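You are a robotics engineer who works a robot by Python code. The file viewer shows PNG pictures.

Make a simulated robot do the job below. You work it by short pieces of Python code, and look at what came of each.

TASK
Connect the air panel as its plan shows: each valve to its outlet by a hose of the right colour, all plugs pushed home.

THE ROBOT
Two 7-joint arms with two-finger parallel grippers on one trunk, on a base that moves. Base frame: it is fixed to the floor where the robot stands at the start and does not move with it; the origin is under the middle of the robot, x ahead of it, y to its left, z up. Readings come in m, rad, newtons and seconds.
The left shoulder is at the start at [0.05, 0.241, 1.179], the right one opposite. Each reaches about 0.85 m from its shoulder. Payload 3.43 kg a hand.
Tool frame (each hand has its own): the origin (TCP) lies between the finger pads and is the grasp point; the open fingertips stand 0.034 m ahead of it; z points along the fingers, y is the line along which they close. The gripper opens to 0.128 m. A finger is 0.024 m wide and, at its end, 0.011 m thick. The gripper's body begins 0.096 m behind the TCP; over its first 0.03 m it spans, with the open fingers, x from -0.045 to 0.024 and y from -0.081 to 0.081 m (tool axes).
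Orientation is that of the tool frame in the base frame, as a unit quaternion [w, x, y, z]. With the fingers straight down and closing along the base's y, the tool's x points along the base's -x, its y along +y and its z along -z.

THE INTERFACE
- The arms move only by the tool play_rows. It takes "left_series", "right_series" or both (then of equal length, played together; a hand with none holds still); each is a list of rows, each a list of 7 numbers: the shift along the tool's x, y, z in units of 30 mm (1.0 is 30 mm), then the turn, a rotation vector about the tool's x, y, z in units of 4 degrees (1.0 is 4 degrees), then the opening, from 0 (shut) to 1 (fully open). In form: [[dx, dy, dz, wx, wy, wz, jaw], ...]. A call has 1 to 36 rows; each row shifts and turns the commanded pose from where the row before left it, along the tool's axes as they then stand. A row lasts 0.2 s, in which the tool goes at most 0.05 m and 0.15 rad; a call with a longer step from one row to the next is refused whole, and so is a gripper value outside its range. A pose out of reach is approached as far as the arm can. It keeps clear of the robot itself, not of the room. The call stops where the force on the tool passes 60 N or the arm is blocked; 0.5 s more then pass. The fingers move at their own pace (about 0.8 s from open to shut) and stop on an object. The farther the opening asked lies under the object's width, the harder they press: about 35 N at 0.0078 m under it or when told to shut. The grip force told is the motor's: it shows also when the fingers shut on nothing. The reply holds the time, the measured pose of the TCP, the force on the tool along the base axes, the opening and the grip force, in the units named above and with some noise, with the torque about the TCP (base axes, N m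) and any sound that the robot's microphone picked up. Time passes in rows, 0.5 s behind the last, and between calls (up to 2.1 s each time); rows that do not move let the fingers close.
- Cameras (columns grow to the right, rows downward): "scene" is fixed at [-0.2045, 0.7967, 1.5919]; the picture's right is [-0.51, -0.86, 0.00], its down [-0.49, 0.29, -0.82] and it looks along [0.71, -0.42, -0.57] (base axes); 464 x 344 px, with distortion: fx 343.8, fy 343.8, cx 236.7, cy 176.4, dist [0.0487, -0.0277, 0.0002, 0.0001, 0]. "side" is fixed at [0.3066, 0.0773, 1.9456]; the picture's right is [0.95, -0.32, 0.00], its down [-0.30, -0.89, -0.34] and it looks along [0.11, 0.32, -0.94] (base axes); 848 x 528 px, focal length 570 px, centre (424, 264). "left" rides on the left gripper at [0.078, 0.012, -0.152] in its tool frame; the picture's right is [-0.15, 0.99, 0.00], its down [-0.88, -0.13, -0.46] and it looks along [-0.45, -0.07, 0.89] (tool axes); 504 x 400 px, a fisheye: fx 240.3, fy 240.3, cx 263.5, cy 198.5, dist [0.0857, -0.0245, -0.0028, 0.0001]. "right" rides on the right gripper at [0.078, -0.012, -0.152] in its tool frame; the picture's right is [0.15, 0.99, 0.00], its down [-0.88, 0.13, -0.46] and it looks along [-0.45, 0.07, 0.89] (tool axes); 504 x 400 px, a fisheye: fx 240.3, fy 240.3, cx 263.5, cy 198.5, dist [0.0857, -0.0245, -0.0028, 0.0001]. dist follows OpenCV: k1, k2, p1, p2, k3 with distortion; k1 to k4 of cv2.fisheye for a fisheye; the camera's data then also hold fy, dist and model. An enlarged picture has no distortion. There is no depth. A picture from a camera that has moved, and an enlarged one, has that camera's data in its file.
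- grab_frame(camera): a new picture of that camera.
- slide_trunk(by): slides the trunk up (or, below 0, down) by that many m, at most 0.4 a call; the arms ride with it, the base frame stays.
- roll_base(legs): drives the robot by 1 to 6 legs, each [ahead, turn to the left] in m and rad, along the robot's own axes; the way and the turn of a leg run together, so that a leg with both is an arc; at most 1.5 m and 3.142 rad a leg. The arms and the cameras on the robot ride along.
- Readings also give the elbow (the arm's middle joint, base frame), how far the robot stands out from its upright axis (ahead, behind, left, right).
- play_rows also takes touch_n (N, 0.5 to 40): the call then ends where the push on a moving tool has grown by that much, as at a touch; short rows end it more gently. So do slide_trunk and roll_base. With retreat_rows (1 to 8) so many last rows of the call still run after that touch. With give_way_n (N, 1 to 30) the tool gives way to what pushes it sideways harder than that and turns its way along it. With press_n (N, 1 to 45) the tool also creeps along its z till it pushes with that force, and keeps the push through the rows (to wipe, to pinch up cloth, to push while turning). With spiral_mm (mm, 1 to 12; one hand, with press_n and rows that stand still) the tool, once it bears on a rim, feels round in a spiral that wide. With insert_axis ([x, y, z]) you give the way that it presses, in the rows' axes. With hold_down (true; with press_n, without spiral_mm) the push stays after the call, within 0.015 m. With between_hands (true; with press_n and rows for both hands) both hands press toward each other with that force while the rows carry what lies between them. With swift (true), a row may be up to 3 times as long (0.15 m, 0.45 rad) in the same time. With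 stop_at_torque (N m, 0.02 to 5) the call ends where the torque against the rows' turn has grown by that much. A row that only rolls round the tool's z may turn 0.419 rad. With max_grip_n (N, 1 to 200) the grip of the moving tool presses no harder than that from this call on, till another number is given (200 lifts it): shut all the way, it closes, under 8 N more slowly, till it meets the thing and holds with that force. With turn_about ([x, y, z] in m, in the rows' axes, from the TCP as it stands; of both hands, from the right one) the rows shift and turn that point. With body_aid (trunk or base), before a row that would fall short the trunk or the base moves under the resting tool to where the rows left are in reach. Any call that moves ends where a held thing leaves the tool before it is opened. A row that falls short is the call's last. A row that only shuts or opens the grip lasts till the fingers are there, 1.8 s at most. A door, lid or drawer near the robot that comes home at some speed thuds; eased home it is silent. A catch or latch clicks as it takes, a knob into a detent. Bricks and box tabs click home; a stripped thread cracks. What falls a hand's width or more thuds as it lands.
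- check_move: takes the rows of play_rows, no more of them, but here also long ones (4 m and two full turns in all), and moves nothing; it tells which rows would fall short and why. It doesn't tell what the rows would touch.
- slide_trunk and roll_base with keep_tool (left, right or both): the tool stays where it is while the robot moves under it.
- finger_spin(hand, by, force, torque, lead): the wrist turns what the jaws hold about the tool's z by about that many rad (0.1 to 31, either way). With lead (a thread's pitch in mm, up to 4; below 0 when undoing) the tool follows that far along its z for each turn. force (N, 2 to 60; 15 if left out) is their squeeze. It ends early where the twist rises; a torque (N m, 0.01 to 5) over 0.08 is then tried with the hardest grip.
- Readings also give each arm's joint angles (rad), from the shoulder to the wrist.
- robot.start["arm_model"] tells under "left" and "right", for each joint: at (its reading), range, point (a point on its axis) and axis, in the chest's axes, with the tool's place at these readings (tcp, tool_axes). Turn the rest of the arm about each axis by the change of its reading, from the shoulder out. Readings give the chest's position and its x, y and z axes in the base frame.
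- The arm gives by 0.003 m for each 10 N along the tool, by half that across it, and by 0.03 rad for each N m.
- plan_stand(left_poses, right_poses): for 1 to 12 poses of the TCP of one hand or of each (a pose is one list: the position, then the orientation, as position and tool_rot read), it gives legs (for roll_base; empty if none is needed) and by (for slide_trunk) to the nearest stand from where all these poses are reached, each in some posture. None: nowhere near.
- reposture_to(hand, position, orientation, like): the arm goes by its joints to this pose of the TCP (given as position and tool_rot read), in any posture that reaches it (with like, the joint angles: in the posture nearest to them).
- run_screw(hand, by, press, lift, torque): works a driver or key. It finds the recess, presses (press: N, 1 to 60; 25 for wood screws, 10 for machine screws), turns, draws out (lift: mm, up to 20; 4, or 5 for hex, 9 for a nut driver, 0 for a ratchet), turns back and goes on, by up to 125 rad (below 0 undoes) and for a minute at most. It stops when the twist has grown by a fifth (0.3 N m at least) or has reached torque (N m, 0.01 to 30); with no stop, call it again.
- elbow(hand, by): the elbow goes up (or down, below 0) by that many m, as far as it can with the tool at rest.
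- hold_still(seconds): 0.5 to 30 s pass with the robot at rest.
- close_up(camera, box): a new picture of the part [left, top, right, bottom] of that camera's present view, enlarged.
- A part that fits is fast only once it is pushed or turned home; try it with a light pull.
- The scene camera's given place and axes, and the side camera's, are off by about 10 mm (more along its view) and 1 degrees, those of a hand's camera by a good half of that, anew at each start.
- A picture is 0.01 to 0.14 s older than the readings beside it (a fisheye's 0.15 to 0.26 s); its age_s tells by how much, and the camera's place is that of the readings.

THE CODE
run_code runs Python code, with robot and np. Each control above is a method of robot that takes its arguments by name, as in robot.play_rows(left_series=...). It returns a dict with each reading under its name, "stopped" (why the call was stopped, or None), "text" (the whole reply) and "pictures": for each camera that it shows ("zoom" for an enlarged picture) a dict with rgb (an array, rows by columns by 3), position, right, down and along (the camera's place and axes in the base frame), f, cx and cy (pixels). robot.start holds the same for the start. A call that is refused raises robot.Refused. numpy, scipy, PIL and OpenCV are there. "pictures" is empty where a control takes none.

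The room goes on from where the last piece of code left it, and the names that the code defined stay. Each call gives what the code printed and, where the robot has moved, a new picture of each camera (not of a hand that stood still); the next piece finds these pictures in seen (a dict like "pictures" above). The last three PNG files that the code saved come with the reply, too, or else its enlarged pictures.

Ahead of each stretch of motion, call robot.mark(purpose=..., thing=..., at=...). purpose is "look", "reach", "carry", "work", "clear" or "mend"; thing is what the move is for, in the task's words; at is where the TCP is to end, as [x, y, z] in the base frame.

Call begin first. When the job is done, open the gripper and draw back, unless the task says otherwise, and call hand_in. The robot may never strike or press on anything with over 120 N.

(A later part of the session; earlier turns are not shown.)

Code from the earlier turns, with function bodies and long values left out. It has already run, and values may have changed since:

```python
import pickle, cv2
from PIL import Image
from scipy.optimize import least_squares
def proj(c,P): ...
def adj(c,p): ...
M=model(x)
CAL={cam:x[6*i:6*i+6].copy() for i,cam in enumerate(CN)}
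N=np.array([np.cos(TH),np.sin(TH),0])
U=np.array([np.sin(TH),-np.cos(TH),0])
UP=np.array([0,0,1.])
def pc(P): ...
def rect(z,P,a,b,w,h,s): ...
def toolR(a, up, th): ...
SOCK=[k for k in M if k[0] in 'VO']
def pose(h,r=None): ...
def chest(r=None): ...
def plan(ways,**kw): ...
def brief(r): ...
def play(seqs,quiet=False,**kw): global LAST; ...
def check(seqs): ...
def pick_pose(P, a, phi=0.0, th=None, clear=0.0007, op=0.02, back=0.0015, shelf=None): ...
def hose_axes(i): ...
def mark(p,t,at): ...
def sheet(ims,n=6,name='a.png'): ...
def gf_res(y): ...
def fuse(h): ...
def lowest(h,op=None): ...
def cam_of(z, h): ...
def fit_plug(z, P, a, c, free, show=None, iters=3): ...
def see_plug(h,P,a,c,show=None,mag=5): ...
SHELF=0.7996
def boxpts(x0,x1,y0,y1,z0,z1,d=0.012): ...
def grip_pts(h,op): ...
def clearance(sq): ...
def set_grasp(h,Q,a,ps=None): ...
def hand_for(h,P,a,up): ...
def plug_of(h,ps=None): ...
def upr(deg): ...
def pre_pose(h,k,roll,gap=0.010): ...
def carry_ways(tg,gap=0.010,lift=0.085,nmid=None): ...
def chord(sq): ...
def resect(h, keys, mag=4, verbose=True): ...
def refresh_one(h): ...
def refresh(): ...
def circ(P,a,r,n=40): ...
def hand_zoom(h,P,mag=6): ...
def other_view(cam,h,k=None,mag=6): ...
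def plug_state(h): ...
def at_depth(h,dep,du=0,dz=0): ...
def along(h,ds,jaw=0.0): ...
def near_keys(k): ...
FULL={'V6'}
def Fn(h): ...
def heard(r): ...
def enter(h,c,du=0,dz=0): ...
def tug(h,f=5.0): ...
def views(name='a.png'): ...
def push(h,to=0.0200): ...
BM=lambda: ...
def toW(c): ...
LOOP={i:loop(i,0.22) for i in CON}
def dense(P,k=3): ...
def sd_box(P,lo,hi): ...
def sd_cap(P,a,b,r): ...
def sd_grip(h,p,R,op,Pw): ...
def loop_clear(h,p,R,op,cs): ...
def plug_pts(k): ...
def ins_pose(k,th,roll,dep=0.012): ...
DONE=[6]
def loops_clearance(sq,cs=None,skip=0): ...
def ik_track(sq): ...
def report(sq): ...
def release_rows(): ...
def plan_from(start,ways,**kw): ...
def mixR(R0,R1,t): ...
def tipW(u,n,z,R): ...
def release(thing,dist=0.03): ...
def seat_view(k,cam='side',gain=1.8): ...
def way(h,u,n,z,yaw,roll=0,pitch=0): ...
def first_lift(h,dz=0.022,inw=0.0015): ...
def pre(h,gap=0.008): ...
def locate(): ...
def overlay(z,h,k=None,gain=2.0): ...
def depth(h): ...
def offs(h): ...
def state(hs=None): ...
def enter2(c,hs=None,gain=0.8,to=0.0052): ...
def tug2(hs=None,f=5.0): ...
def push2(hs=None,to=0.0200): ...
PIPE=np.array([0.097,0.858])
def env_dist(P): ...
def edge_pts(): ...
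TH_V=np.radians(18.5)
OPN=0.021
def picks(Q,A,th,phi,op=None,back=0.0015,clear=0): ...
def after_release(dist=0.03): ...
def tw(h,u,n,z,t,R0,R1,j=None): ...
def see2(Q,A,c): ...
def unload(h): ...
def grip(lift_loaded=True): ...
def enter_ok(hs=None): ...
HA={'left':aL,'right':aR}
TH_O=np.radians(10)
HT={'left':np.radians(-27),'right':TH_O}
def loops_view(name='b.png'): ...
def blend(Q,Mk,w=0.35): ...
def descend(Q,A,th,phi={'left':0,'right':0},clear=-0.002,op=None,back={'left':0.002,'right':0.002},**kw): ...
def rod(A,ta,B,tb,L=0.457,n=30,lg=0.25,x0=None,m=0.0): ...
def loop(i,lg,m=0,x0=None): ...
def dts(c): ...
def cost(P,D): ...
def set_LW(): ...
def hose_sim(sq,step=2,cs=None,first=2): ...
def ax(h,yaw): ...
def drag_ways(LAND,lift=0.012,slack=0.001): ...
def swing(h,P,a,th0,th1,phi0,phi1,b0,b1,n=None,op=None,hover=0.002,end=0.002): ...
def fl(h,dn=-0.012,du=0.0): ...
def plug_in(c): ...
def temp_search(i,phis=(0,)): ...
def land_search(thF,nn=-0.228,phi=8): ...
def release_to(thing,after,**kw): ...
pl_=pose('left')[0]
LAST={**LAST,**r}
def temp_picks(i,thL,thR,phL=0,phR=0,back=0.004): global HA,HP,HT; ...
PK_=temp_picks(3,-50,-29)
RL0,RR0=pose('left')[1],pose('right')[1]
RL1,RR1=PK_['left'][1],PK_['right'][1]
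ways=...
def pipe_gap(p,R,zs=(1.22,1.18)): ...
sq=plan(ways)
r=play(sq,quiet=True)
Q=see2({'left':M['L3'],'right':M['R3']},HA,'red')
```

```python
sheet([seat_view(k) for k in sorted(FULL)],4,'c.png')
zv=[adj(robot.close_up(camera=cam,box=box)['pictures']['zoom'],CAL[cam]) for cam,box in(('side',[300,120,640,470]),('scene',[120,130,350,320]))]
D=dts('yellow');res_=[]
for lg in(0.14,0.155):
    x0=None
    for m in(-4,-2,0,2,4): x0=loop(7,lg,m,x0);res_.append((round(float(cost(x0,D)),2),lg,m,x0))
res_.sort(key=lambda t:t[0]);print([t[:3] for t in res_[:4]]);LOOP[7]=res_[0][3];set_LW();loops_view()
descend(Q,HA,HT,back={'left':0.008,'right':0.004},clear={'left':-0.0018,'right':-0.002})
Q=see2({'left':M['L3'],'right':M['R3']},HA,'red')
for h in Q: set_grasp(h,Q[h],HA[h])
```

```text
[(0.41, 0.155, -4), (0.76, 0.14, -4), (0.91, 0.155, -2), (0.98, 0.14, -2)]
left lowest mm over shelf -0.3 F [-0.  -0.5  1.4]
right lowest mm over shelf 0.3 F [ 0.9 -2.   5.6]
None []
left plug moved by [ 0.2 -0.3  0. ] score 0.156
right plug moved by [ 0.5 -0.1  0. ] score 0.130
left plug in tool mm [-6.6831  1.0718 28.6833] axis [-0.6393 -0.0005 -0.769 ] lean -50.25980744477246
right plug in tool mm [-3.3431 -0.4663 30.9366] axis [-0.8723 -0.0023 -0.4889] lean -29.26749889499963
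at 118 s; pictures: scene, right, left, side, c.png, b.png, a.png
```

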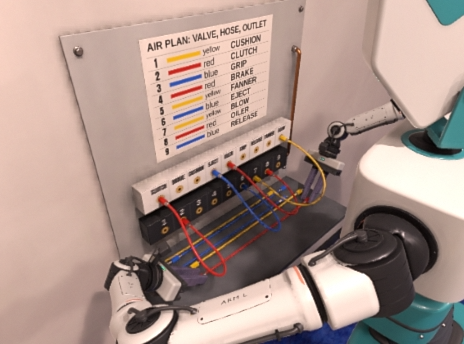

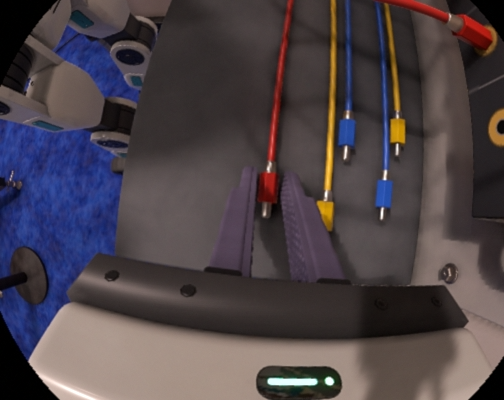

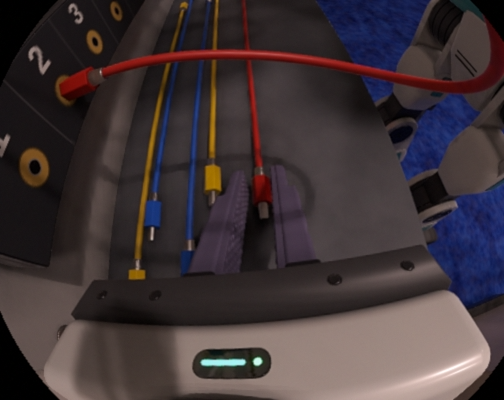

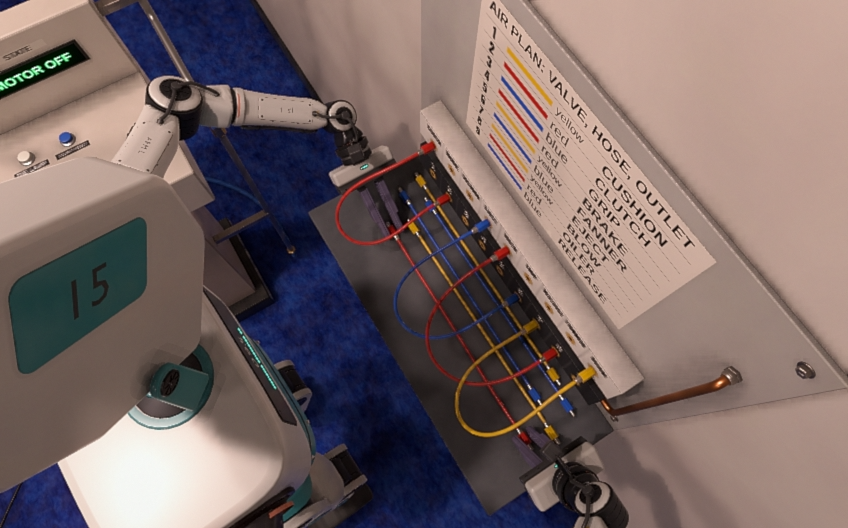

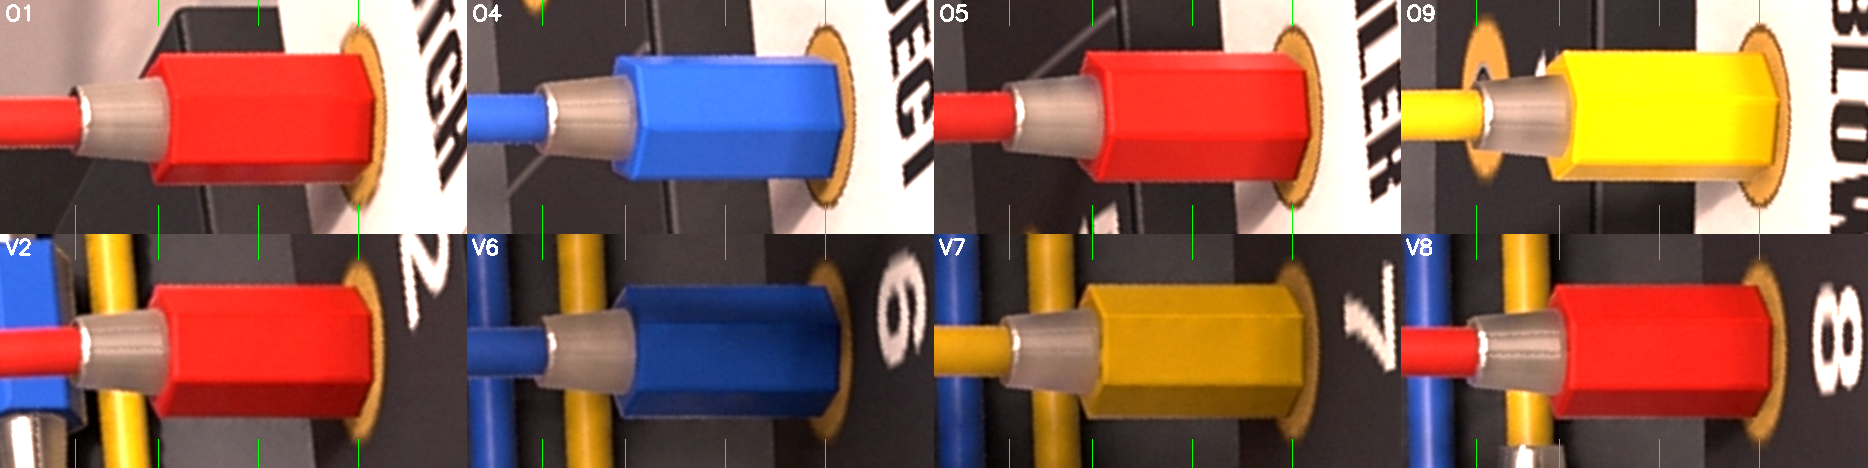

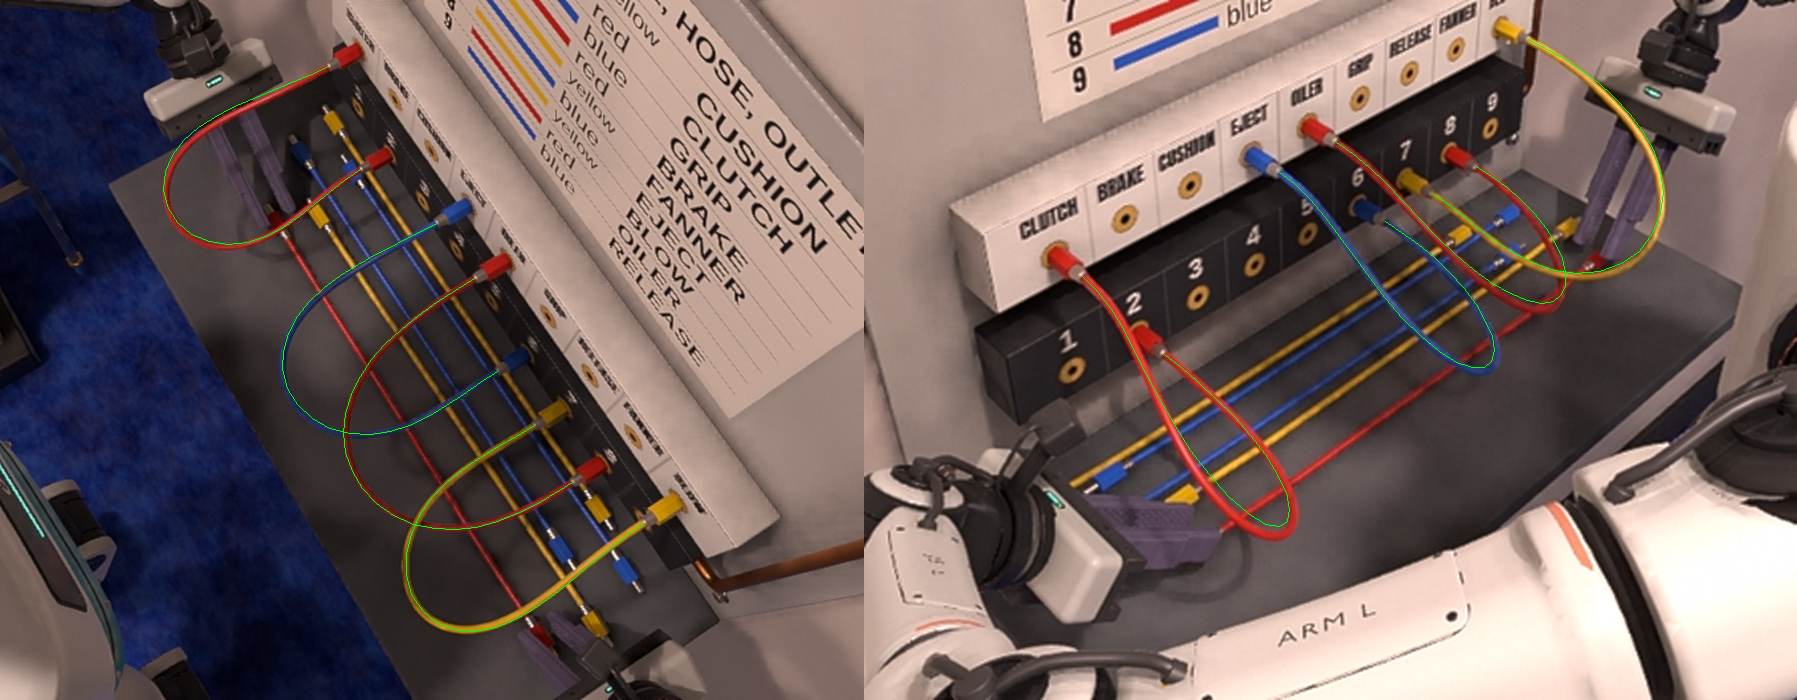

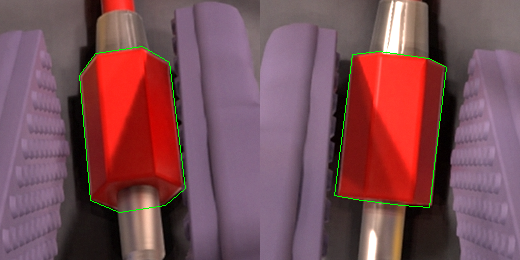

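```python
def swings(T,e,thF,phiF,b0,end=-0.0016):
    n=int(np.ceil(max(abs(thF[h]-HT[h]) for h in T)/0.12))+2
    return {h:swing(h,T[h],(e if h=='right' else -e),HT[h],thF[h],HP[h],phiF[h],b0[h],0.002,n=n,hover=0.003,end=end) for h in T}
thF={'left':TH_O,'right':TH_V}
for uc in(-0.03,0.0,0.03):
    LAND={'left':(uc-0.25,-0.227),'right':(uc+0.25,-0.229)}
    ways,T,e=drag_ways(LAND,lift=0.022);sq=plan(ways,v=0.026,w=0.1);print('uc',uc);loops_clearance(sq);print('pipe',[pipe_gap(p,R,(1.2,1.14)) for p,R,j in sq['left']])
    sw=swings(T,e,thF,{'left':7,'right':7},{'left':0.008,'right':0.004});loops_clearance(sw);print('pipe',[pipe_gap(p,R) for p,R,j in sw['left']])
    ik_track({h:sq[h]+sw[h] for h in sq})
```

```text
uc -0.03
left loops mm: 16 19 30 44 60 78 84 83
right loops mm: 21 26 28 33 38 28 27 30
pipe [107, 101, 95, 88, 84, 79, 78, 78]
left loops mm: 80 69 58 51 46 33 14 -4(2body) -19(2body) -27(2body) -25(2body)
right loops mm: 25 14 -1(7body) -14(7body) -22(7body) -19(7body) -12(7body) -5(7body) -1(7body) 2(7finger) 3(7finger)
pipe [81, 86, 95, 104, 111, 113, 109, 97, 94, 97, 99]
left min joint margin 0.33 end q [ 1.06  0.97 -1.58  2.18 -2.23  1.51 -0.36]
right min joint margin 0.22 end q [ 1.2   0.76 -1.8   2.2  -2.19  1.69  0.06]
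uc 0.0
left loops mm: 16 18 24 33 44 56 59 57
right loops mm: 21 26 30 37 45 51 53 49
pipe [107, 102, 96, 91, 89, 88, 88, 89]
left loops mm: 55 49 44 37 22 4(2body) -13(2body) -27(2body) -17(2body) -10(2body) -8(2body)
right loops mm: 49 41 27 12 -1(7body) -11(7body) -18(7body) -19(7body) -15(7body) -12(7body) -10(7body)
pipe [90, 94, 101, 106, 108, 104, 97, 94, 99, 110, 116]
left min joint margin 0.33 end q [ 1.11  0.87 -1.64  2.17 -2.22  1.54 -0.27]
right min joint margin 0.21 end q [ 1.14  0.88 -1.74  2.23 -2.24  1.68 -0.03]
uc 0.03
left loops mm: 16 18 19 23 30 38 39 37
right loops mm: 21 25 32 42 53 63 63 60
pipe [107, 102, 97, 93, 92, 94, 95, 95]
left loops mm: 37 34 26 11 -5(2body) -23(2body) -18(2body) -8(2body) -3(2finger) 0(2finger) 1(2finger)
right loops mm: 59 56 53 41 27 13 0(7body) -8(7body) -17(7body) -21(7body) -23(7body)
pipe [94, 97, 101, 103, 99, 94, 94, 98, 114, 133, 141]
left min joint margin 0.33 end q [ 1.16  0.77 -1.69  2.15 -2.2   1.55 -0.18]
right min joint margin 0.21 end q [ 1.07  0.99 -1.67  2.26 -2.29  1.66 -0.13]
at 118 s; pictures: none, as the robot has not moved
```

```python
def do_drag(c,LAND,lift=0.022):
    mark('reach',c+' hose',pose('left')[0])
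    if not grip(): return False
    ways,T,e=drag_ways(LAND,lift=lift);sq=plan(ways,v=0.026,w=0.1)
    mark('carry',c+' hose, out from under the loops',sq['left'][-1][0]);r=play(sq,quiet=True);refresh();print(r['stopped'],heard(r),LAST['left_elbow'],LAST['left_joint angles'])
    for h in HA: print(h,'lowest %.1f'%((lowest(h)-SHELF)*1000),pc(plug_of(h)[0]),np.round(Fn(h),1),LAST[h+'_opening'])
    Image.fromarray(np.hstack([overlay(hand_zoom(h,plug_of(h)[0],4),h) for h in('left','right')])).save('a.png');return True
do_drag('red',{'left':(-0.25,-0.227),'right':(0.25,-0.229)})
```

```text
grip [(0.0147, 34.7, array([0.2, 1.6, 3.3])), (0.0145, 35.3, array([-0.3, -1.5,  3.8]))]
None [] [-0.0181, 0.7747, 1.1539] [0.965, 1.237, -1.613, 1.641, -0.747, 0.909, -1.84]
left lowest 0.8 [-0.2501 -0.2276 -0.1154] [-0.2 -0.1  1.1] 0.0147
right lowest -0.4 [ 0.2494 -0.2305 -0.117 ] [1.4 0.8 3.6] 0.0145
at 121 s; pictures: scene, right, left, side, a.png
```

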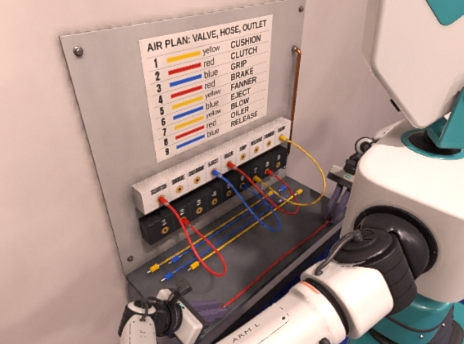

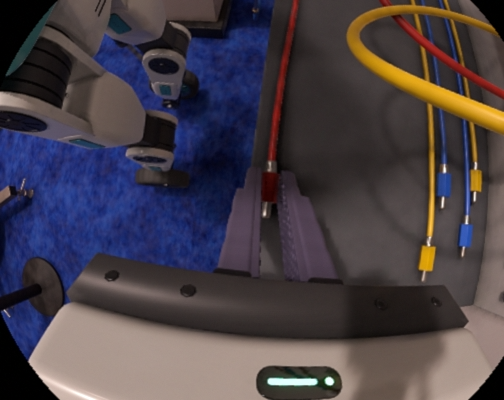

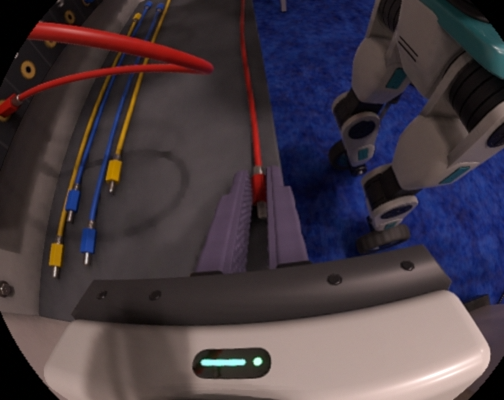

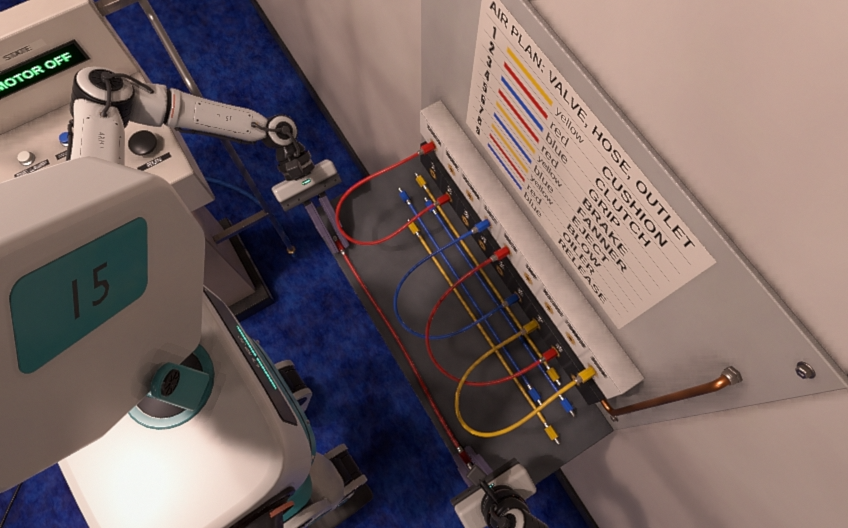

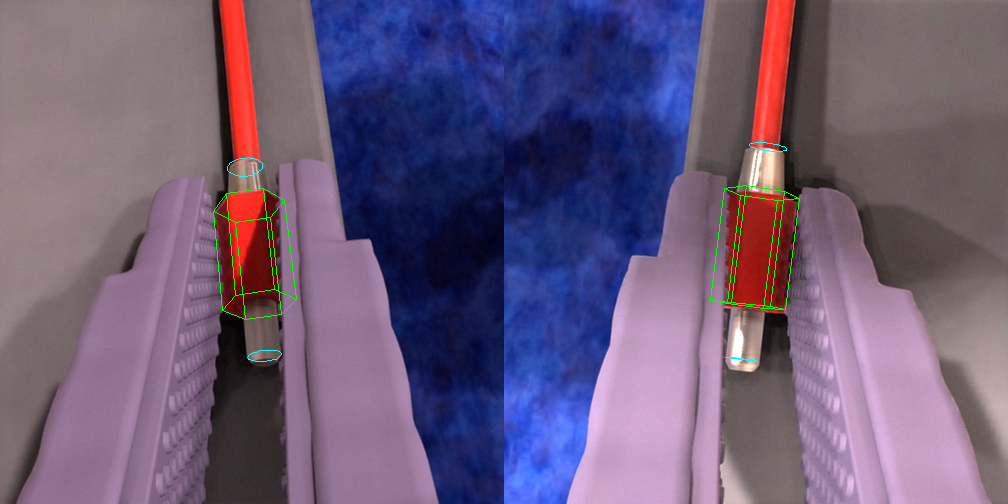

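```python
def do_swing(c,thF,phiF,b0):
    global HA,Q,TP
    TP={};A={}
    for h in('left','right'):
        P,a=plug_of(h);a=a-UP*a[2];a/=np.linalg.norm(a);P=P.copy();P[2]=M['L2'][2];TP[h]=P;A[h]=a
    n=int(np.ceil(max(abs(thF[h]-HT[h]) for h in TP)/0.12))+2;sq={}
    for h in TP:
        p,R=pose(h);unload(h)
        sq[h]=[(p+UP*0.0003,R,0.0),(p+UP*0.0003,R,OPN)]+swing(h,TP[h],A[h],HT[h],thF[h],HP[h],phiF[h],b0[h],0.002,n=n,hover=0.003,end=-0.0016)
    if max(Fn(h)[2] for h in TP)<2: sq={h:s[1:] for h,s in sq.items()}
    mark('reach',c+' hose, both plugs',sq['left'][-1][0]);r=play(sq,quiet=True);refresh();print(r['stopped'],heard(r))
    for h in TP: print(h,'lowest %.1f'%((lowest(h)-SHELF)*1000),np.round(Fn(h),1))
    HA=A;Q=see2(TP,A,c)
    for h in Q: set_grasp(h,Q[h],A[h])
do_swing('red',thF,{'left':7,'right':7},{'left':0.008,'right':0.004})
```

```text
None []
left lowest -0.8 [2.5 0.1 3.8]
right lowest -0.4 [-0.3 -0.9  1.2]
left plug moved by [ 0.8 -0.5  0. ] score 0.153
right plug moved by [-1.  -0.4  0. ] score 0.147
left plug in tool mm [-2.8326  1.5577 31.0575] axis [-0.9841 -0.0006  0.1775] lean 10.226861919609085
right plug in tool mm [-1.3348 -1.315  32.846 ] axis [-0.9488  0.0012  0.3158] lean 18.40703910245325
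at 124 s; pictures: scene, right, left, side, a.png
```

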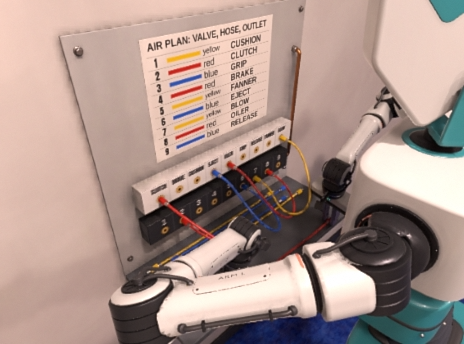

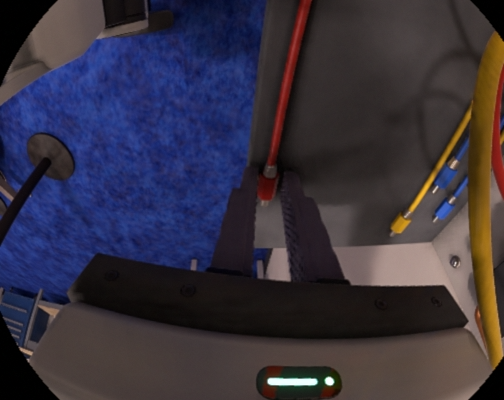

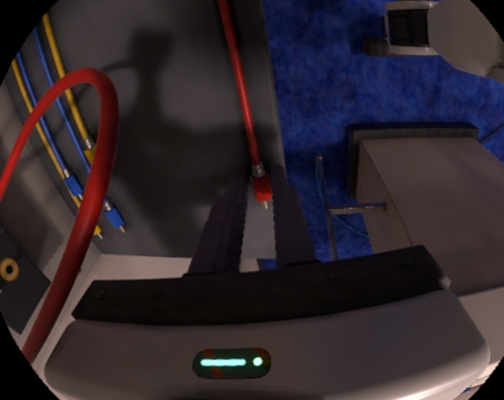

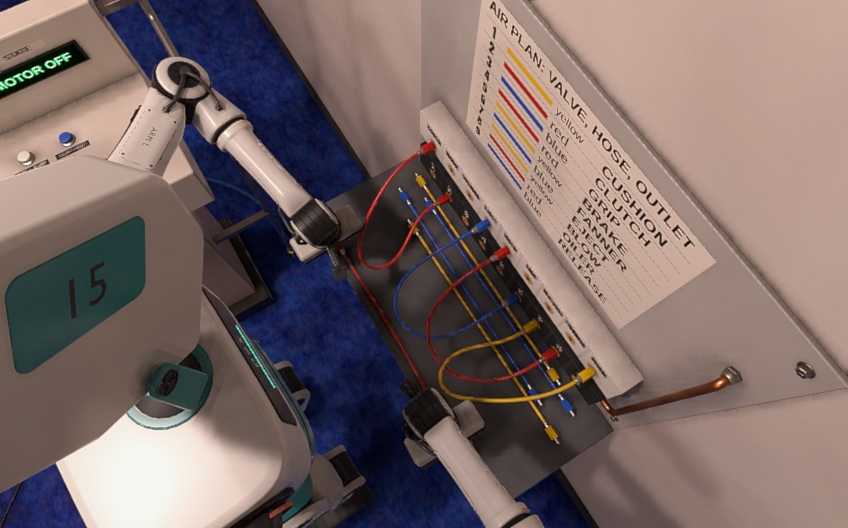

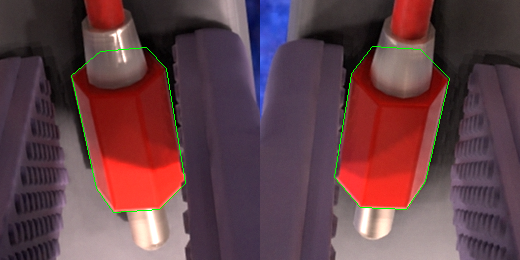

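```python
set_grasp('left',Q['left']+HA['left']*0.0012,HA['left']);set_grasp('right',Q['right']+HA['right']*0.0012-UP*0.0003,HA['right'])
tg={'left':('O2',-5),'right':('V4',-20)}
ways={'left':[fl('left',-0.012),way('left',-0.25,-0.25,-0.045,10,0),way('left',-0.25,-0.232,0.07,30,8),way('left',-0.275,-0.185,0.15,55,4),way('left',-0.305,-0.15,0.165,78,-4),way('left',-0.315,-0.115,0.16,86,-8),way('left',-0.305,-0.095,0.155,88,-10),way('left',-0.30,-0.09,0.152,88,-10)],
      'right':[fl('right',-0.012),way('right',0.243,-0.25,-0.045,10,0),way('right',0.215,-0.238,0.07,30,-8),way('right',0.115,-0.19,0.15,56,-6),way('right',-0.03,-0.15,0.16,80,-4),way('right',-0.105,-0.115,0.11,90,-10),way('right',-0.07,-0.066,0.015,90,-19),pre('right')]}
sq=plan(ways,v=0.036,w=0.12);report(sq);chord(sq);print('pipe',min(pipe_gap(p,R,(1.26,1.22,1.18)) for p,R,j in sq['left']));hose_sim(sq,2)
```

```text
left plug in tool mm [-4.0135  1.557  31.2706] axis [-0.9841 -0.0006  0.1775] lean 10.226861919609085
right plug in tool mm [-2.3794 -1.3499 33.5075] axis [-0.9488  0.0012  0.3158] lean 18.40703910245325
left min clearance mm finger-panel, finger-shelf, body: [ 81.    8.  108.4] rows [22  0 22]
right min clearance mm finger-panel, finger-shelf, body: [23.7  8.2 31.6] rows [22  0 22]
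hand-hand mm 38 row 20 of 23
left loops mm: -3(2body) 8 9 6(2finger) 9 8 23 36 47 57 62 66 70 73 75 74 72 69 66 62 58 55 53
right loops mm: -6(7body) 10 19 18 22 22 44 73 100 124 115 95 81 78 72 59 41 18 8 0(6finger) 1(6finger) 2(6finger) 4(6finger)
left min joint margin 0.24 end q [ 1.83  1.04 -1.57  1.75 -1.38  1.52 -2.43]
right min joint margin 0.14 end q [ 1.65 -0.24 -1.94  1.05 -1.7   1.54 -1.82]
every row is in reach
slack mm [2, 5, 5, 5, 7, 8, 10, 13, 16, 20, 25, 32, 40, 49, 60, 74, 84, 80, 62, 40, 19, 7, 5]
pipe 93
2: low 30 front -263 near C2 65 [ -9 -45 -47]
4: low 93 front -288 near C2 36 [  3 -37   1]
6: low 157 front -307 near C2 55 [ 24 -37  33]
8: low 205 front -314 near C2 73 [ 19 -43  57]
10: low 229 front -317 near C2 83 [ -2 -41  73]
12: low 233 front -322 near C2 87 [-22 -35  78]
14: low 231 front -321 near C2 91 [-41 -27  78]
16: low 210 front -309 near C6 57 [-26 -24  46]
18: low 173 front -281 near C6 25 [-25   2  -4]
20: low 132 front -247 near C6 46 [-30  14 -33]
22: low 120 front -226 near C2 43 [ 17 -24  31]
at 124 s; pictures: scene, side
```

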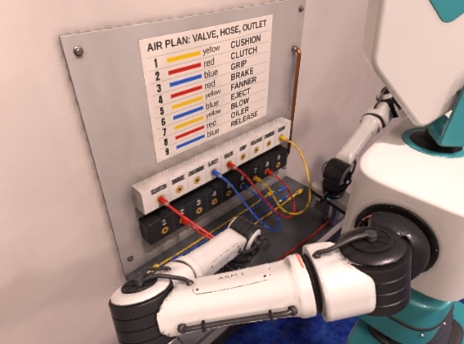

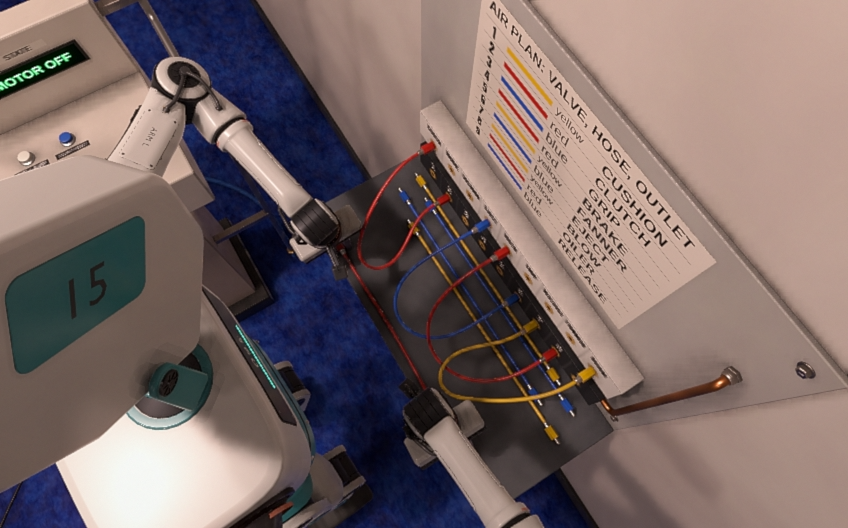

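```python
tg['right']=('V4',-21.5)
ways['right'][-3:]=[way('right',-0.11,-0.115,0.11,90,-11),way('right',-0.074,-0.066,0.015,90,-20.5),pre('right')]
mark('reach','red hose, both plugs',pose('left')[0])
if grip():
    sq=plan(ways,v=0.036,w=0.12);clearance(sq);loops_clearance(sq)
    mark('carry','red hose',sq['right'][-1][0]);r=play(sq);resect('right',['V3','V5','V1','O3','O2']);plug_state('right');refresh();views()
    sheet([other_view('left','right','V4'),other_view('scene','right','V4'),other_view('side','right','V4')],3,'b.png')
```

```text
grip [(0.0141, 34.7, array([ 1.3, -1.1,  3. ])), (0.0143, 34.8, array([-1.2,  0.6,  0.6]))]
left min clearance mm finger-panel, finger-shelf, body: [ 81.    8.1 108.4] rows [22  0 22]
right min clearance mm finger-panel, finger-shelf, body: [23.7  8.3 31.6] rows [22  0 22]
hand-hand mm 28 row 20 of 23
left loops mm: -3(2body) 8 9 6(2finger) 8 8 24 36 47 57 62 66 70 73 75 73 72 69 66 62 58 54 53
right loops mm: -6(7body) 10 19 18 22 23 45 75 101 126 113 94 80 78 70 59 42 22 13 6(6finger) 6(6finger) 6(6finger) 6(6finger)
left rows 23 err mm [-0.3  1.9 -3.3] rot deg [-0.25  0.2  -0.39]
right rows 23 err mm [ 0.  -2.2 -0.8] rot deg [-0.06 -0.27 -0.09]
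t 130.3 stopped: None
  left pc [-305.147   -97.7683  178.3202] F(u,n,z) [ 0.   0.  -0.4] T [-0.02, 0.01, 0.01] open 0.0141 grip 35.2 q [ 1.74  1.03 -1.44  1.73 -1.41  1.58 -2.44]
  right pc [-71.3367 -48.0241  28.1202] F(u,n,z) [-0.4 -1.   0.1] T [0.01, 0.0, -0.03] open 0.0143 grip 34.7 q [ 1.68 -0.29 -1.98  1.   -1.64  1.55 -1.84]
  > left joints allow a turn about the tool's z of: [0.524, -5.411]
  > right joints allow a turn about the tool's z of: [4.887, -1.047]
right resect [] shift mm [0. 0. 0.] rot mrad [0. 0. 0.] rms None
right V4 off u -0.6 z -1.2  tip depth -9.1 axis [ 0.003  1.    -0.001]
at 130 s; pictures: scene, right, left, side, a.png, b.png
```

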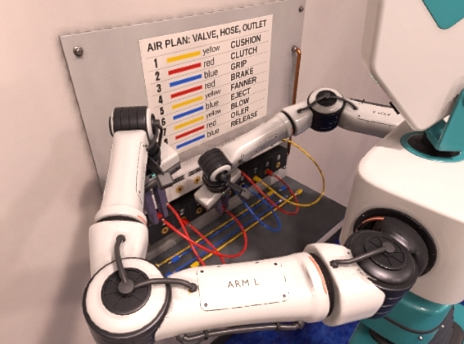

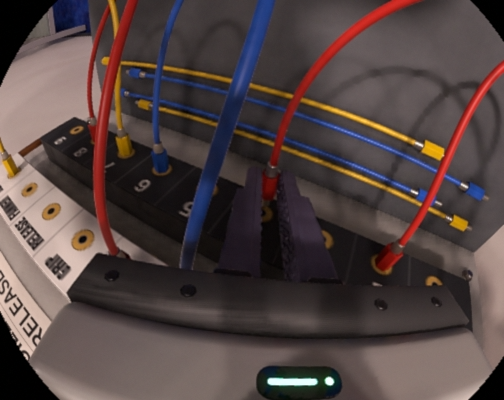

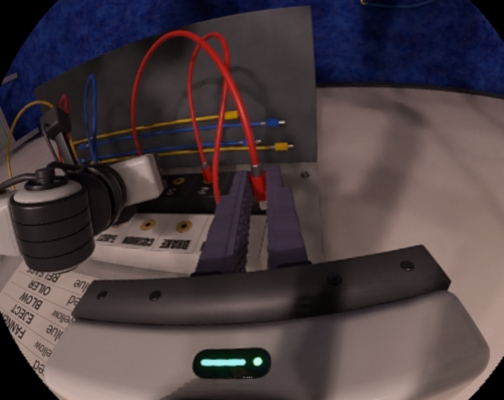

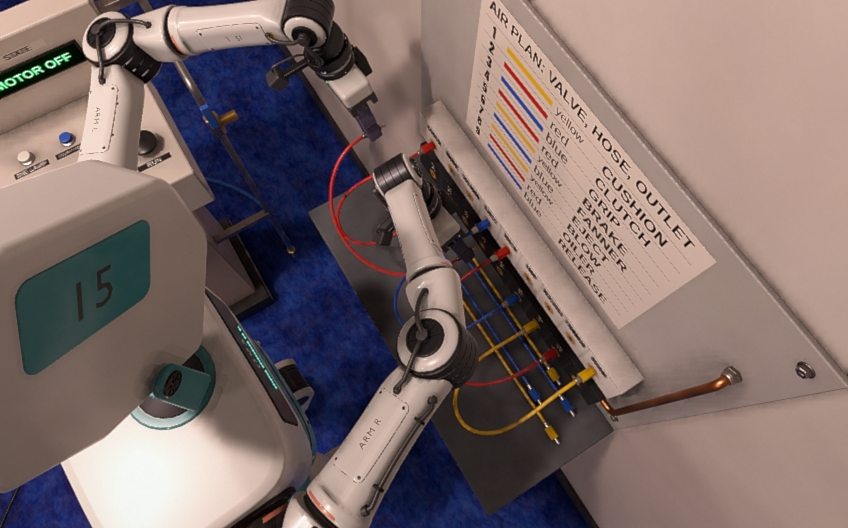

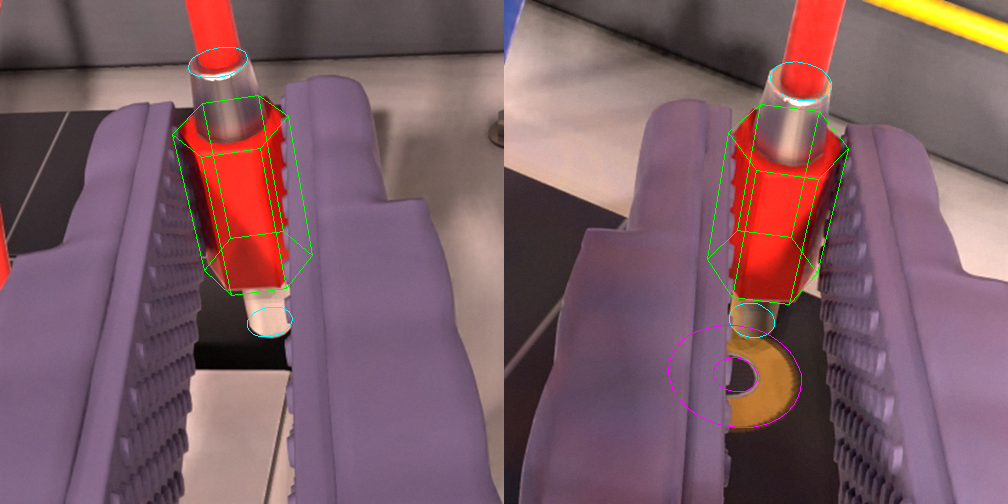

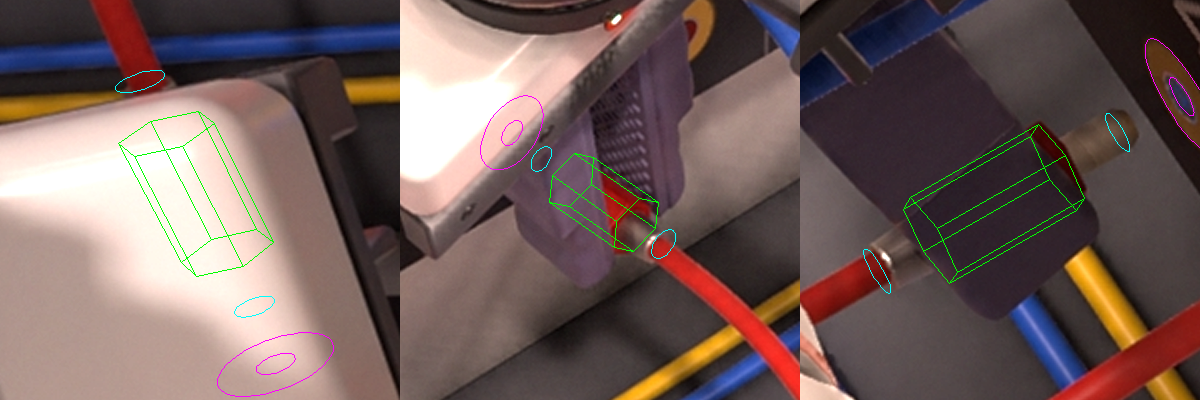

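```python
def ring2(z,cam,P,search=0.008):
    za=adj(z,CAL[cam]);s=0.00015;w=0.0225
    im=rect(za,P,U,UP,w,w,s);f=cv2.GaussianBlur(im,(0,0),1.5).astype(float)
    hsv=cv2.cvtColor(f.astype(np.uint8),cv2.COLOR_RGB2HSV)
    m=((hsv[...,0]>=9)&(hsv[...,0]<=22)&(hsv[...,1]>120)&(hsv[...,1]<215)&(hsv[...,2]>40)).astype(np.float32)
    n=m.shape[0];yy,xx=np.mgrid[-90:91,-90:91];rr=np.hypot(xx,yy)*s
    T=np.where((rr>0.0048)&(rr<0.0100),1.,np.where((rr>0.0110)&(rr<0.0135)|(rr<0.0035),-1.,0)).astype(np.float32)
    sc=cv2.filter2D(m,-1,T,borderType=cv2.BORDER_CONSTANT)/(T>0).sum()
    gy,gx=np.mgrid[:n,:n];sc[np.hypot(gx-n/2,gy-n/2)*s>search]=-1
    cy,cx=np.unravel_index(sc.argmax(),sc.shape)
    if sc.max()<0.3: return None
    g=(f[...,0]-f[...,2]).astype(np.float32);c=np.array([cx,cy],float);r0=(0.0106 if P[2]<0.98 else 0.0103)/s
    for it in range(2):
        an=np.linspace(0,2*np.pi,72,endpoint=False);rs=np.arange(0.008,0.0132,s/2)/s
        X_=(c[0]+np.cos(an)[:,None]*rs).astype(np.float32);Y_=(c[1]+np.sin(an)[:,None]*rs).astype(np.float32)
        pr=cv2.remap(g,X_,Y_,cv2.INTER_LINEAR);mm=cv2.remap(m,X_,Y_,cv2.INTER_LINEAR)
        d=-np.gradient(cv2.GaussianBlur(pr,(9,1),0),axis=1);j=d.argmax(1)
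        ok=(mm[:,:10].mean(1)>0.8)&(mm[:,-6:].mean(1)<0.2)
        pts=np.c_[c[0]+np.cos(an)*rs[j],c[1]+np.sin(an)*rs[j]][ok]
        if len(pts)<24: return None
        so=least_squares(lambda p:np.r_[np.hypot(*(pts-p[:2]).T)-p[2],(p[2]-r0)*3],[*c,r0],loss='cauchy',f_scale=1.0);c=so.x[:2]
    inl=(np.abs(so.fun)<2.0).sum()
    if inl<24: return None
    Q_=P+U*(-w+c[0]*s)+UP*(w-c[1]*s)
    return proj(za,Q_)[0],Q_-P,so.x[2]*s,inl
def near_keys(k): return sorted([q for q in SOCK if q not in FULL],key=lambda q:np.linalg.norm(M[q]-M[k]))
LAST['right_fused']=None;LAST['right_position']=r['right_position'];LAST['right_tool_rot']=r['right_tool_rot']
resect('right',near_keys('V4'));plug_state('right')
hs=['right'];enter2('red',hs,gain=0.85,to=0.0056)
ok=enter_ok(hs) and push2(hs,to=0.0205) and tug2(hs,f=7.0);print(ok);views()
```

```text
right resect ['V4', 'V3', 'O6', 'V1', 'O7', 'O8', 'V9'] shift mm [-1.43 -0.68 -0.26] rot mrad [-1.5 -0.3 -2. ] rms 0.36
right V4 off u -1.9 z -1.5  tip depth -9.8 axis [ 0.005  1.    -0.001]
stopped in row 5 (right hand): the force on the tool changed by as much as was asked; the commanded pose now lies on the row's line, as far along as the tool got []
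right V4 off u -0.2 z 0.8  tip depth 2.4 axis [-0.001  1.     0.003]
    F [-0.3  0.4  2.2]
None ['heard: snap']
right V4 off u -0.4 z 1.1  tip depth 12.6 axis [ 0.005  1.    -0.011]
    F [  2.1 -12.9   6.1]
None []
right V4 off u -0.2 z 0.7  tip depth 12.9 axis [-0.004  1.     0.014]
    F [-1.4  7.2  1.8]
V4 HOLDS
True
at 135 s; pictures: scene, right, side, a.png
```

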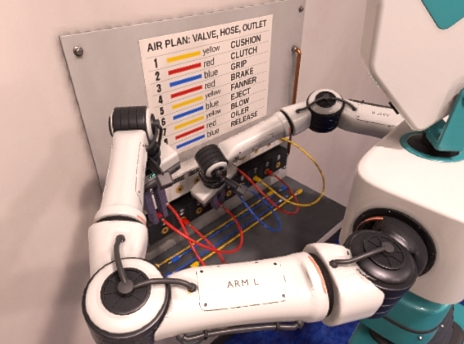

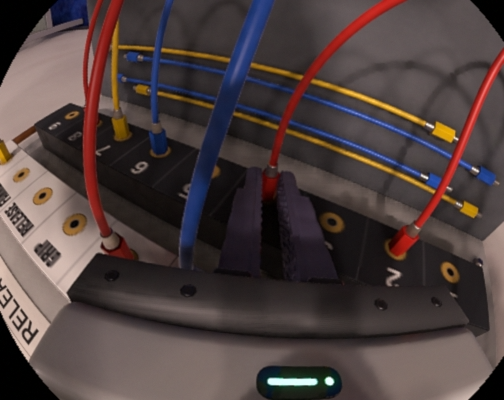

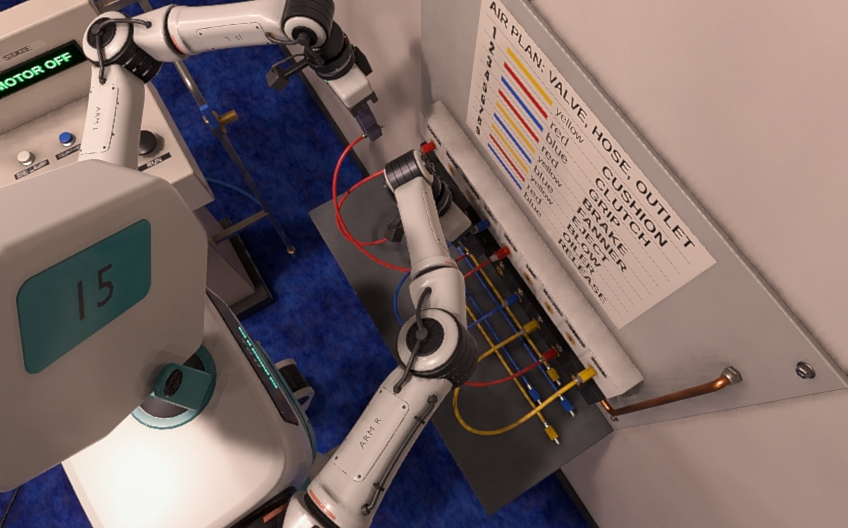

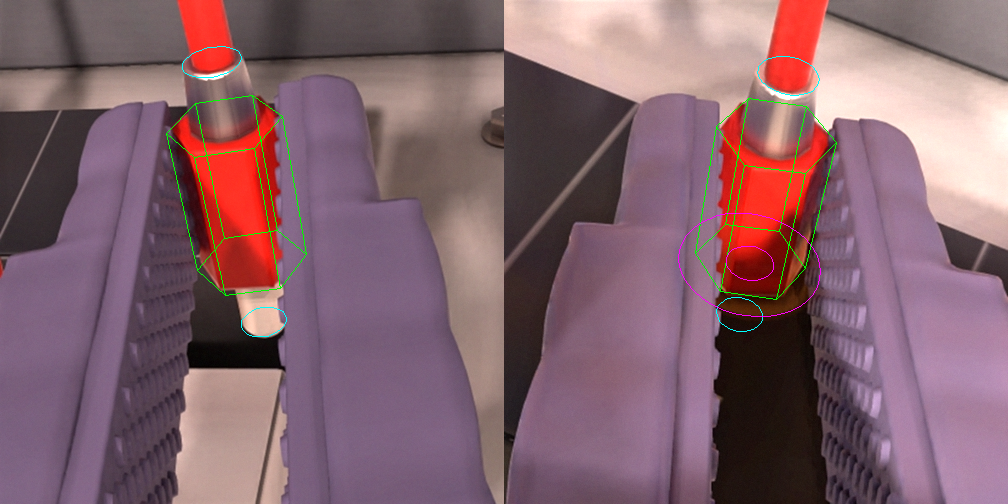

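```python
DONE.append(4);temp_search(5,(0,8,14))
```

```text
L 5 phi 0 -5:-20/2 -10:-37/2 -15:-28/2 -20:-19/3 -25:-12/3 -30:-11/3 -35:-12/3 -40:-7/3 -45:6/3 -50:20/3 -55:35/4 -60:51/10
L 5 phi 8 -5:-13/21 -10:-29/21 -15:-37/20 -20:-21/20 -25:-11/19 -30:-12/18 -35:-13/18 -40:-14/18 -45:-1/18 -50:12/18 -55:27/18 -60:43/19
L 5 phi 14 -5:-16/36 -10:-23/35 -15:-41/34 -20:-25/33 -25:-9/32 -30:-8/31 -35:-13/29 -40:-19/29 -45:-6/29 -50:7/29 -55:22/29 -60:39/30
R 5 phi 0 -5:-7/-3 -10:-11/2 -15:-3/2 -20:12/2 -25:27/2 -30:44/3 -35:61/13 -40:79/23 -45:97/32 -50:114/32 -55:131/32 -60:142/32
R 5 phi 8 -5:-12/15 -10:-17/15 -15:-7/20 -20:7/20 -25:23/20 -30:41/20 -35:59/24 -40:76/30 -45:94/38 -50:111/43 -55:128/42 -60:138/40
R 5 phi 14 -5:-6/30 -10:-20/31 -15:-9/34 -20:5/34 -25:22/35 -30:40/35 -35:58/37 -40:76/41 -45:94/46 -50:111/52 -55:128/50 -60:136/47
at 135 s; pictures: none, as the robot has not moved
```

```python
keepHA=(HA,HT,HP)
PK_=temp_picks(5,-51,-26,9,3)
RR0=pose('right')[1];pr_=pose('right')[0];RR1=PK_['right'][1];Rup=toolR(N,upr(-8),TH_V)
sq1=release_to('red hose',{'right':[(pr_-RR0[:,2]*0.085-N*0.006,RR0,OPN),(tipW(-0.095,-0.08,0.15,Rup),Rup,OPN)]},v=0.03)
clearance(sq1);loops_clearance(sq1,[6,8,2,7]);ik_track(sq1)
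tg['left']=('O2',0)
st0={'right':[sq1['right'][-1]],'left':[pose('left')+(0.0,)]}
ways={'right':[tw('right',0.04,-0.10,0.175,0.15,Rup,RR1),tw('right',0.24,-0.10,0.165,0.45,Rup,RR1),tw('right',0.335,-0.09,0.05,0.8,Rup,RR1),tw('right',0.312,-0.068,-0.07,1,Rup,RR1),(PK_['right'][0]+UP*0.016,RR1,OPN)],
      'left':[way('left',-0.285,-0.088,0.152,89,-9),way('left',-0.235,-0.08,0.152,90,-5),way('left',-0.188,-0.068,0.13,90,0),way('left',-0.18,-0.05,0.112,90,0),pre('left')]}
sq=plan_from(st0,ways);clearance(sq);loops_clearance({'right':sq['right']});loops_clearance({'left':sq['left']},[6,8,2,7]);ik_track({'right':sq1['right']+sq['right'],'left':sq['left']})
```

```text
right min clearance mm finger-panel, finger-shelf, body: [  2.9 113.2  12.7] rows [1 1 0]
hand-hand mm 13 row 5 of 10
right loops mm: 10 7(6finger) 7(6finger) 7(6finger) 9 12 3(6tip) 19 38 45
right min joint margin 0.07 end q [ 1.98 -0.12 -1.71  1.28 -1.47  1.6  -1.73]
right min clearance mm finger-panel, finger-shelf, body: [45.8 17.5  9.1] rows [22 22 22]
left min clearance mm finger-panel, finger-shelf, body: [ 24.8 229.7  51.4] rows [22 22 22]
hand-hand mm 73 row 0 of 23
right loops mm: 45 47 53 62 69 72 85 107 103 80 65 59 51 42 43 58 76 88 97 79 55 36 29
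left loops mm: 52 52 52 50 48 46 45 43 42 41 39 38 36 34 34 35 37 37 37 37 36 34 33
right min joint margin 0.07 end q [ 1.25  1.14 -1.62  1.44 -1.2   1.04 -1.4 ]
left min joint margin 0.43 end q [ 1.84  0.56 -1.71  1.56 -1.49  1.47 -2.22]
at 135 s; pictures: none, as the robot has not moved
```

```python
LAST['right_position']=pr_
Rm=toolR(N,upr(-12),TH_V);Rup=toolR(N,upr(-2),TH_V)
sq1=release_to('red hose',{'right':[(tipW(-0.094,-0.052,0.075,Rm),Rm,OPN),(tipW(-0.10,-0.08,0.15,Rup),Rup,OPN)]},v=0.03)
clearance(sq1);loops_clearance(sq1,[6,8,2,7]);check(sq1)
mark('clear','red hose',sq1['right'][-1][0]);r=play(sq1,quiet=True);print(r['stopped'],heard(r));refresh()
sq=plan(ways);clearance(sq)
mark('carry','red hose plug to BRAKE',sq['left'][-1][0]);r=play(sq,quiet=True);print(r['stopped'],heard(r));refresh()
resect('left',near_keys('O2'));plug_state('left')
Image.fromarray(np.hstack([cv2.resize(overlay(hand_zoom('left',plug_of('left')[0]+N*0.01),'left','O2'),(400,400)),other_view('scene','left','O2'),other_view('side','left','O2')])).save('b.png')
```

```text
right min clearance mm finger-panel, finger-shelf, body: [  2.9 113.2  12.7] rows [1 1 0]
hand-hand mm 24 row 3 of 10
right loops mm: 10 7(6finger) 7(6finger) 7(6finger) 7(6finger) 11 9 19 37 44
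every row is in reach
None []
right min clearance mm finger-panel, finger-shelf, body: [45.8 17.5  9.1] rows [21 21 21]
left min clearance mm finger-panel, finger-shelf, body: [ 24.8 229.7  51.4] rows [21 21 21]
hand-hand mm 90 row 0 of 22
None []
left resect ['O2', 'O3', 'V3', 'V1', 'V5', 'O6', 'O7', 'O8', 'V9'] shift mm [ 0.19 -0.31 -0.28] rot mrad [-1.   0.9  0.9] rms 0.22
left O2 off u -0.9 z -0.8  tip depth -8.0 axis [-0.  1. -0.]
at 142 s; pictures: scene, right, left, side, b.png
```

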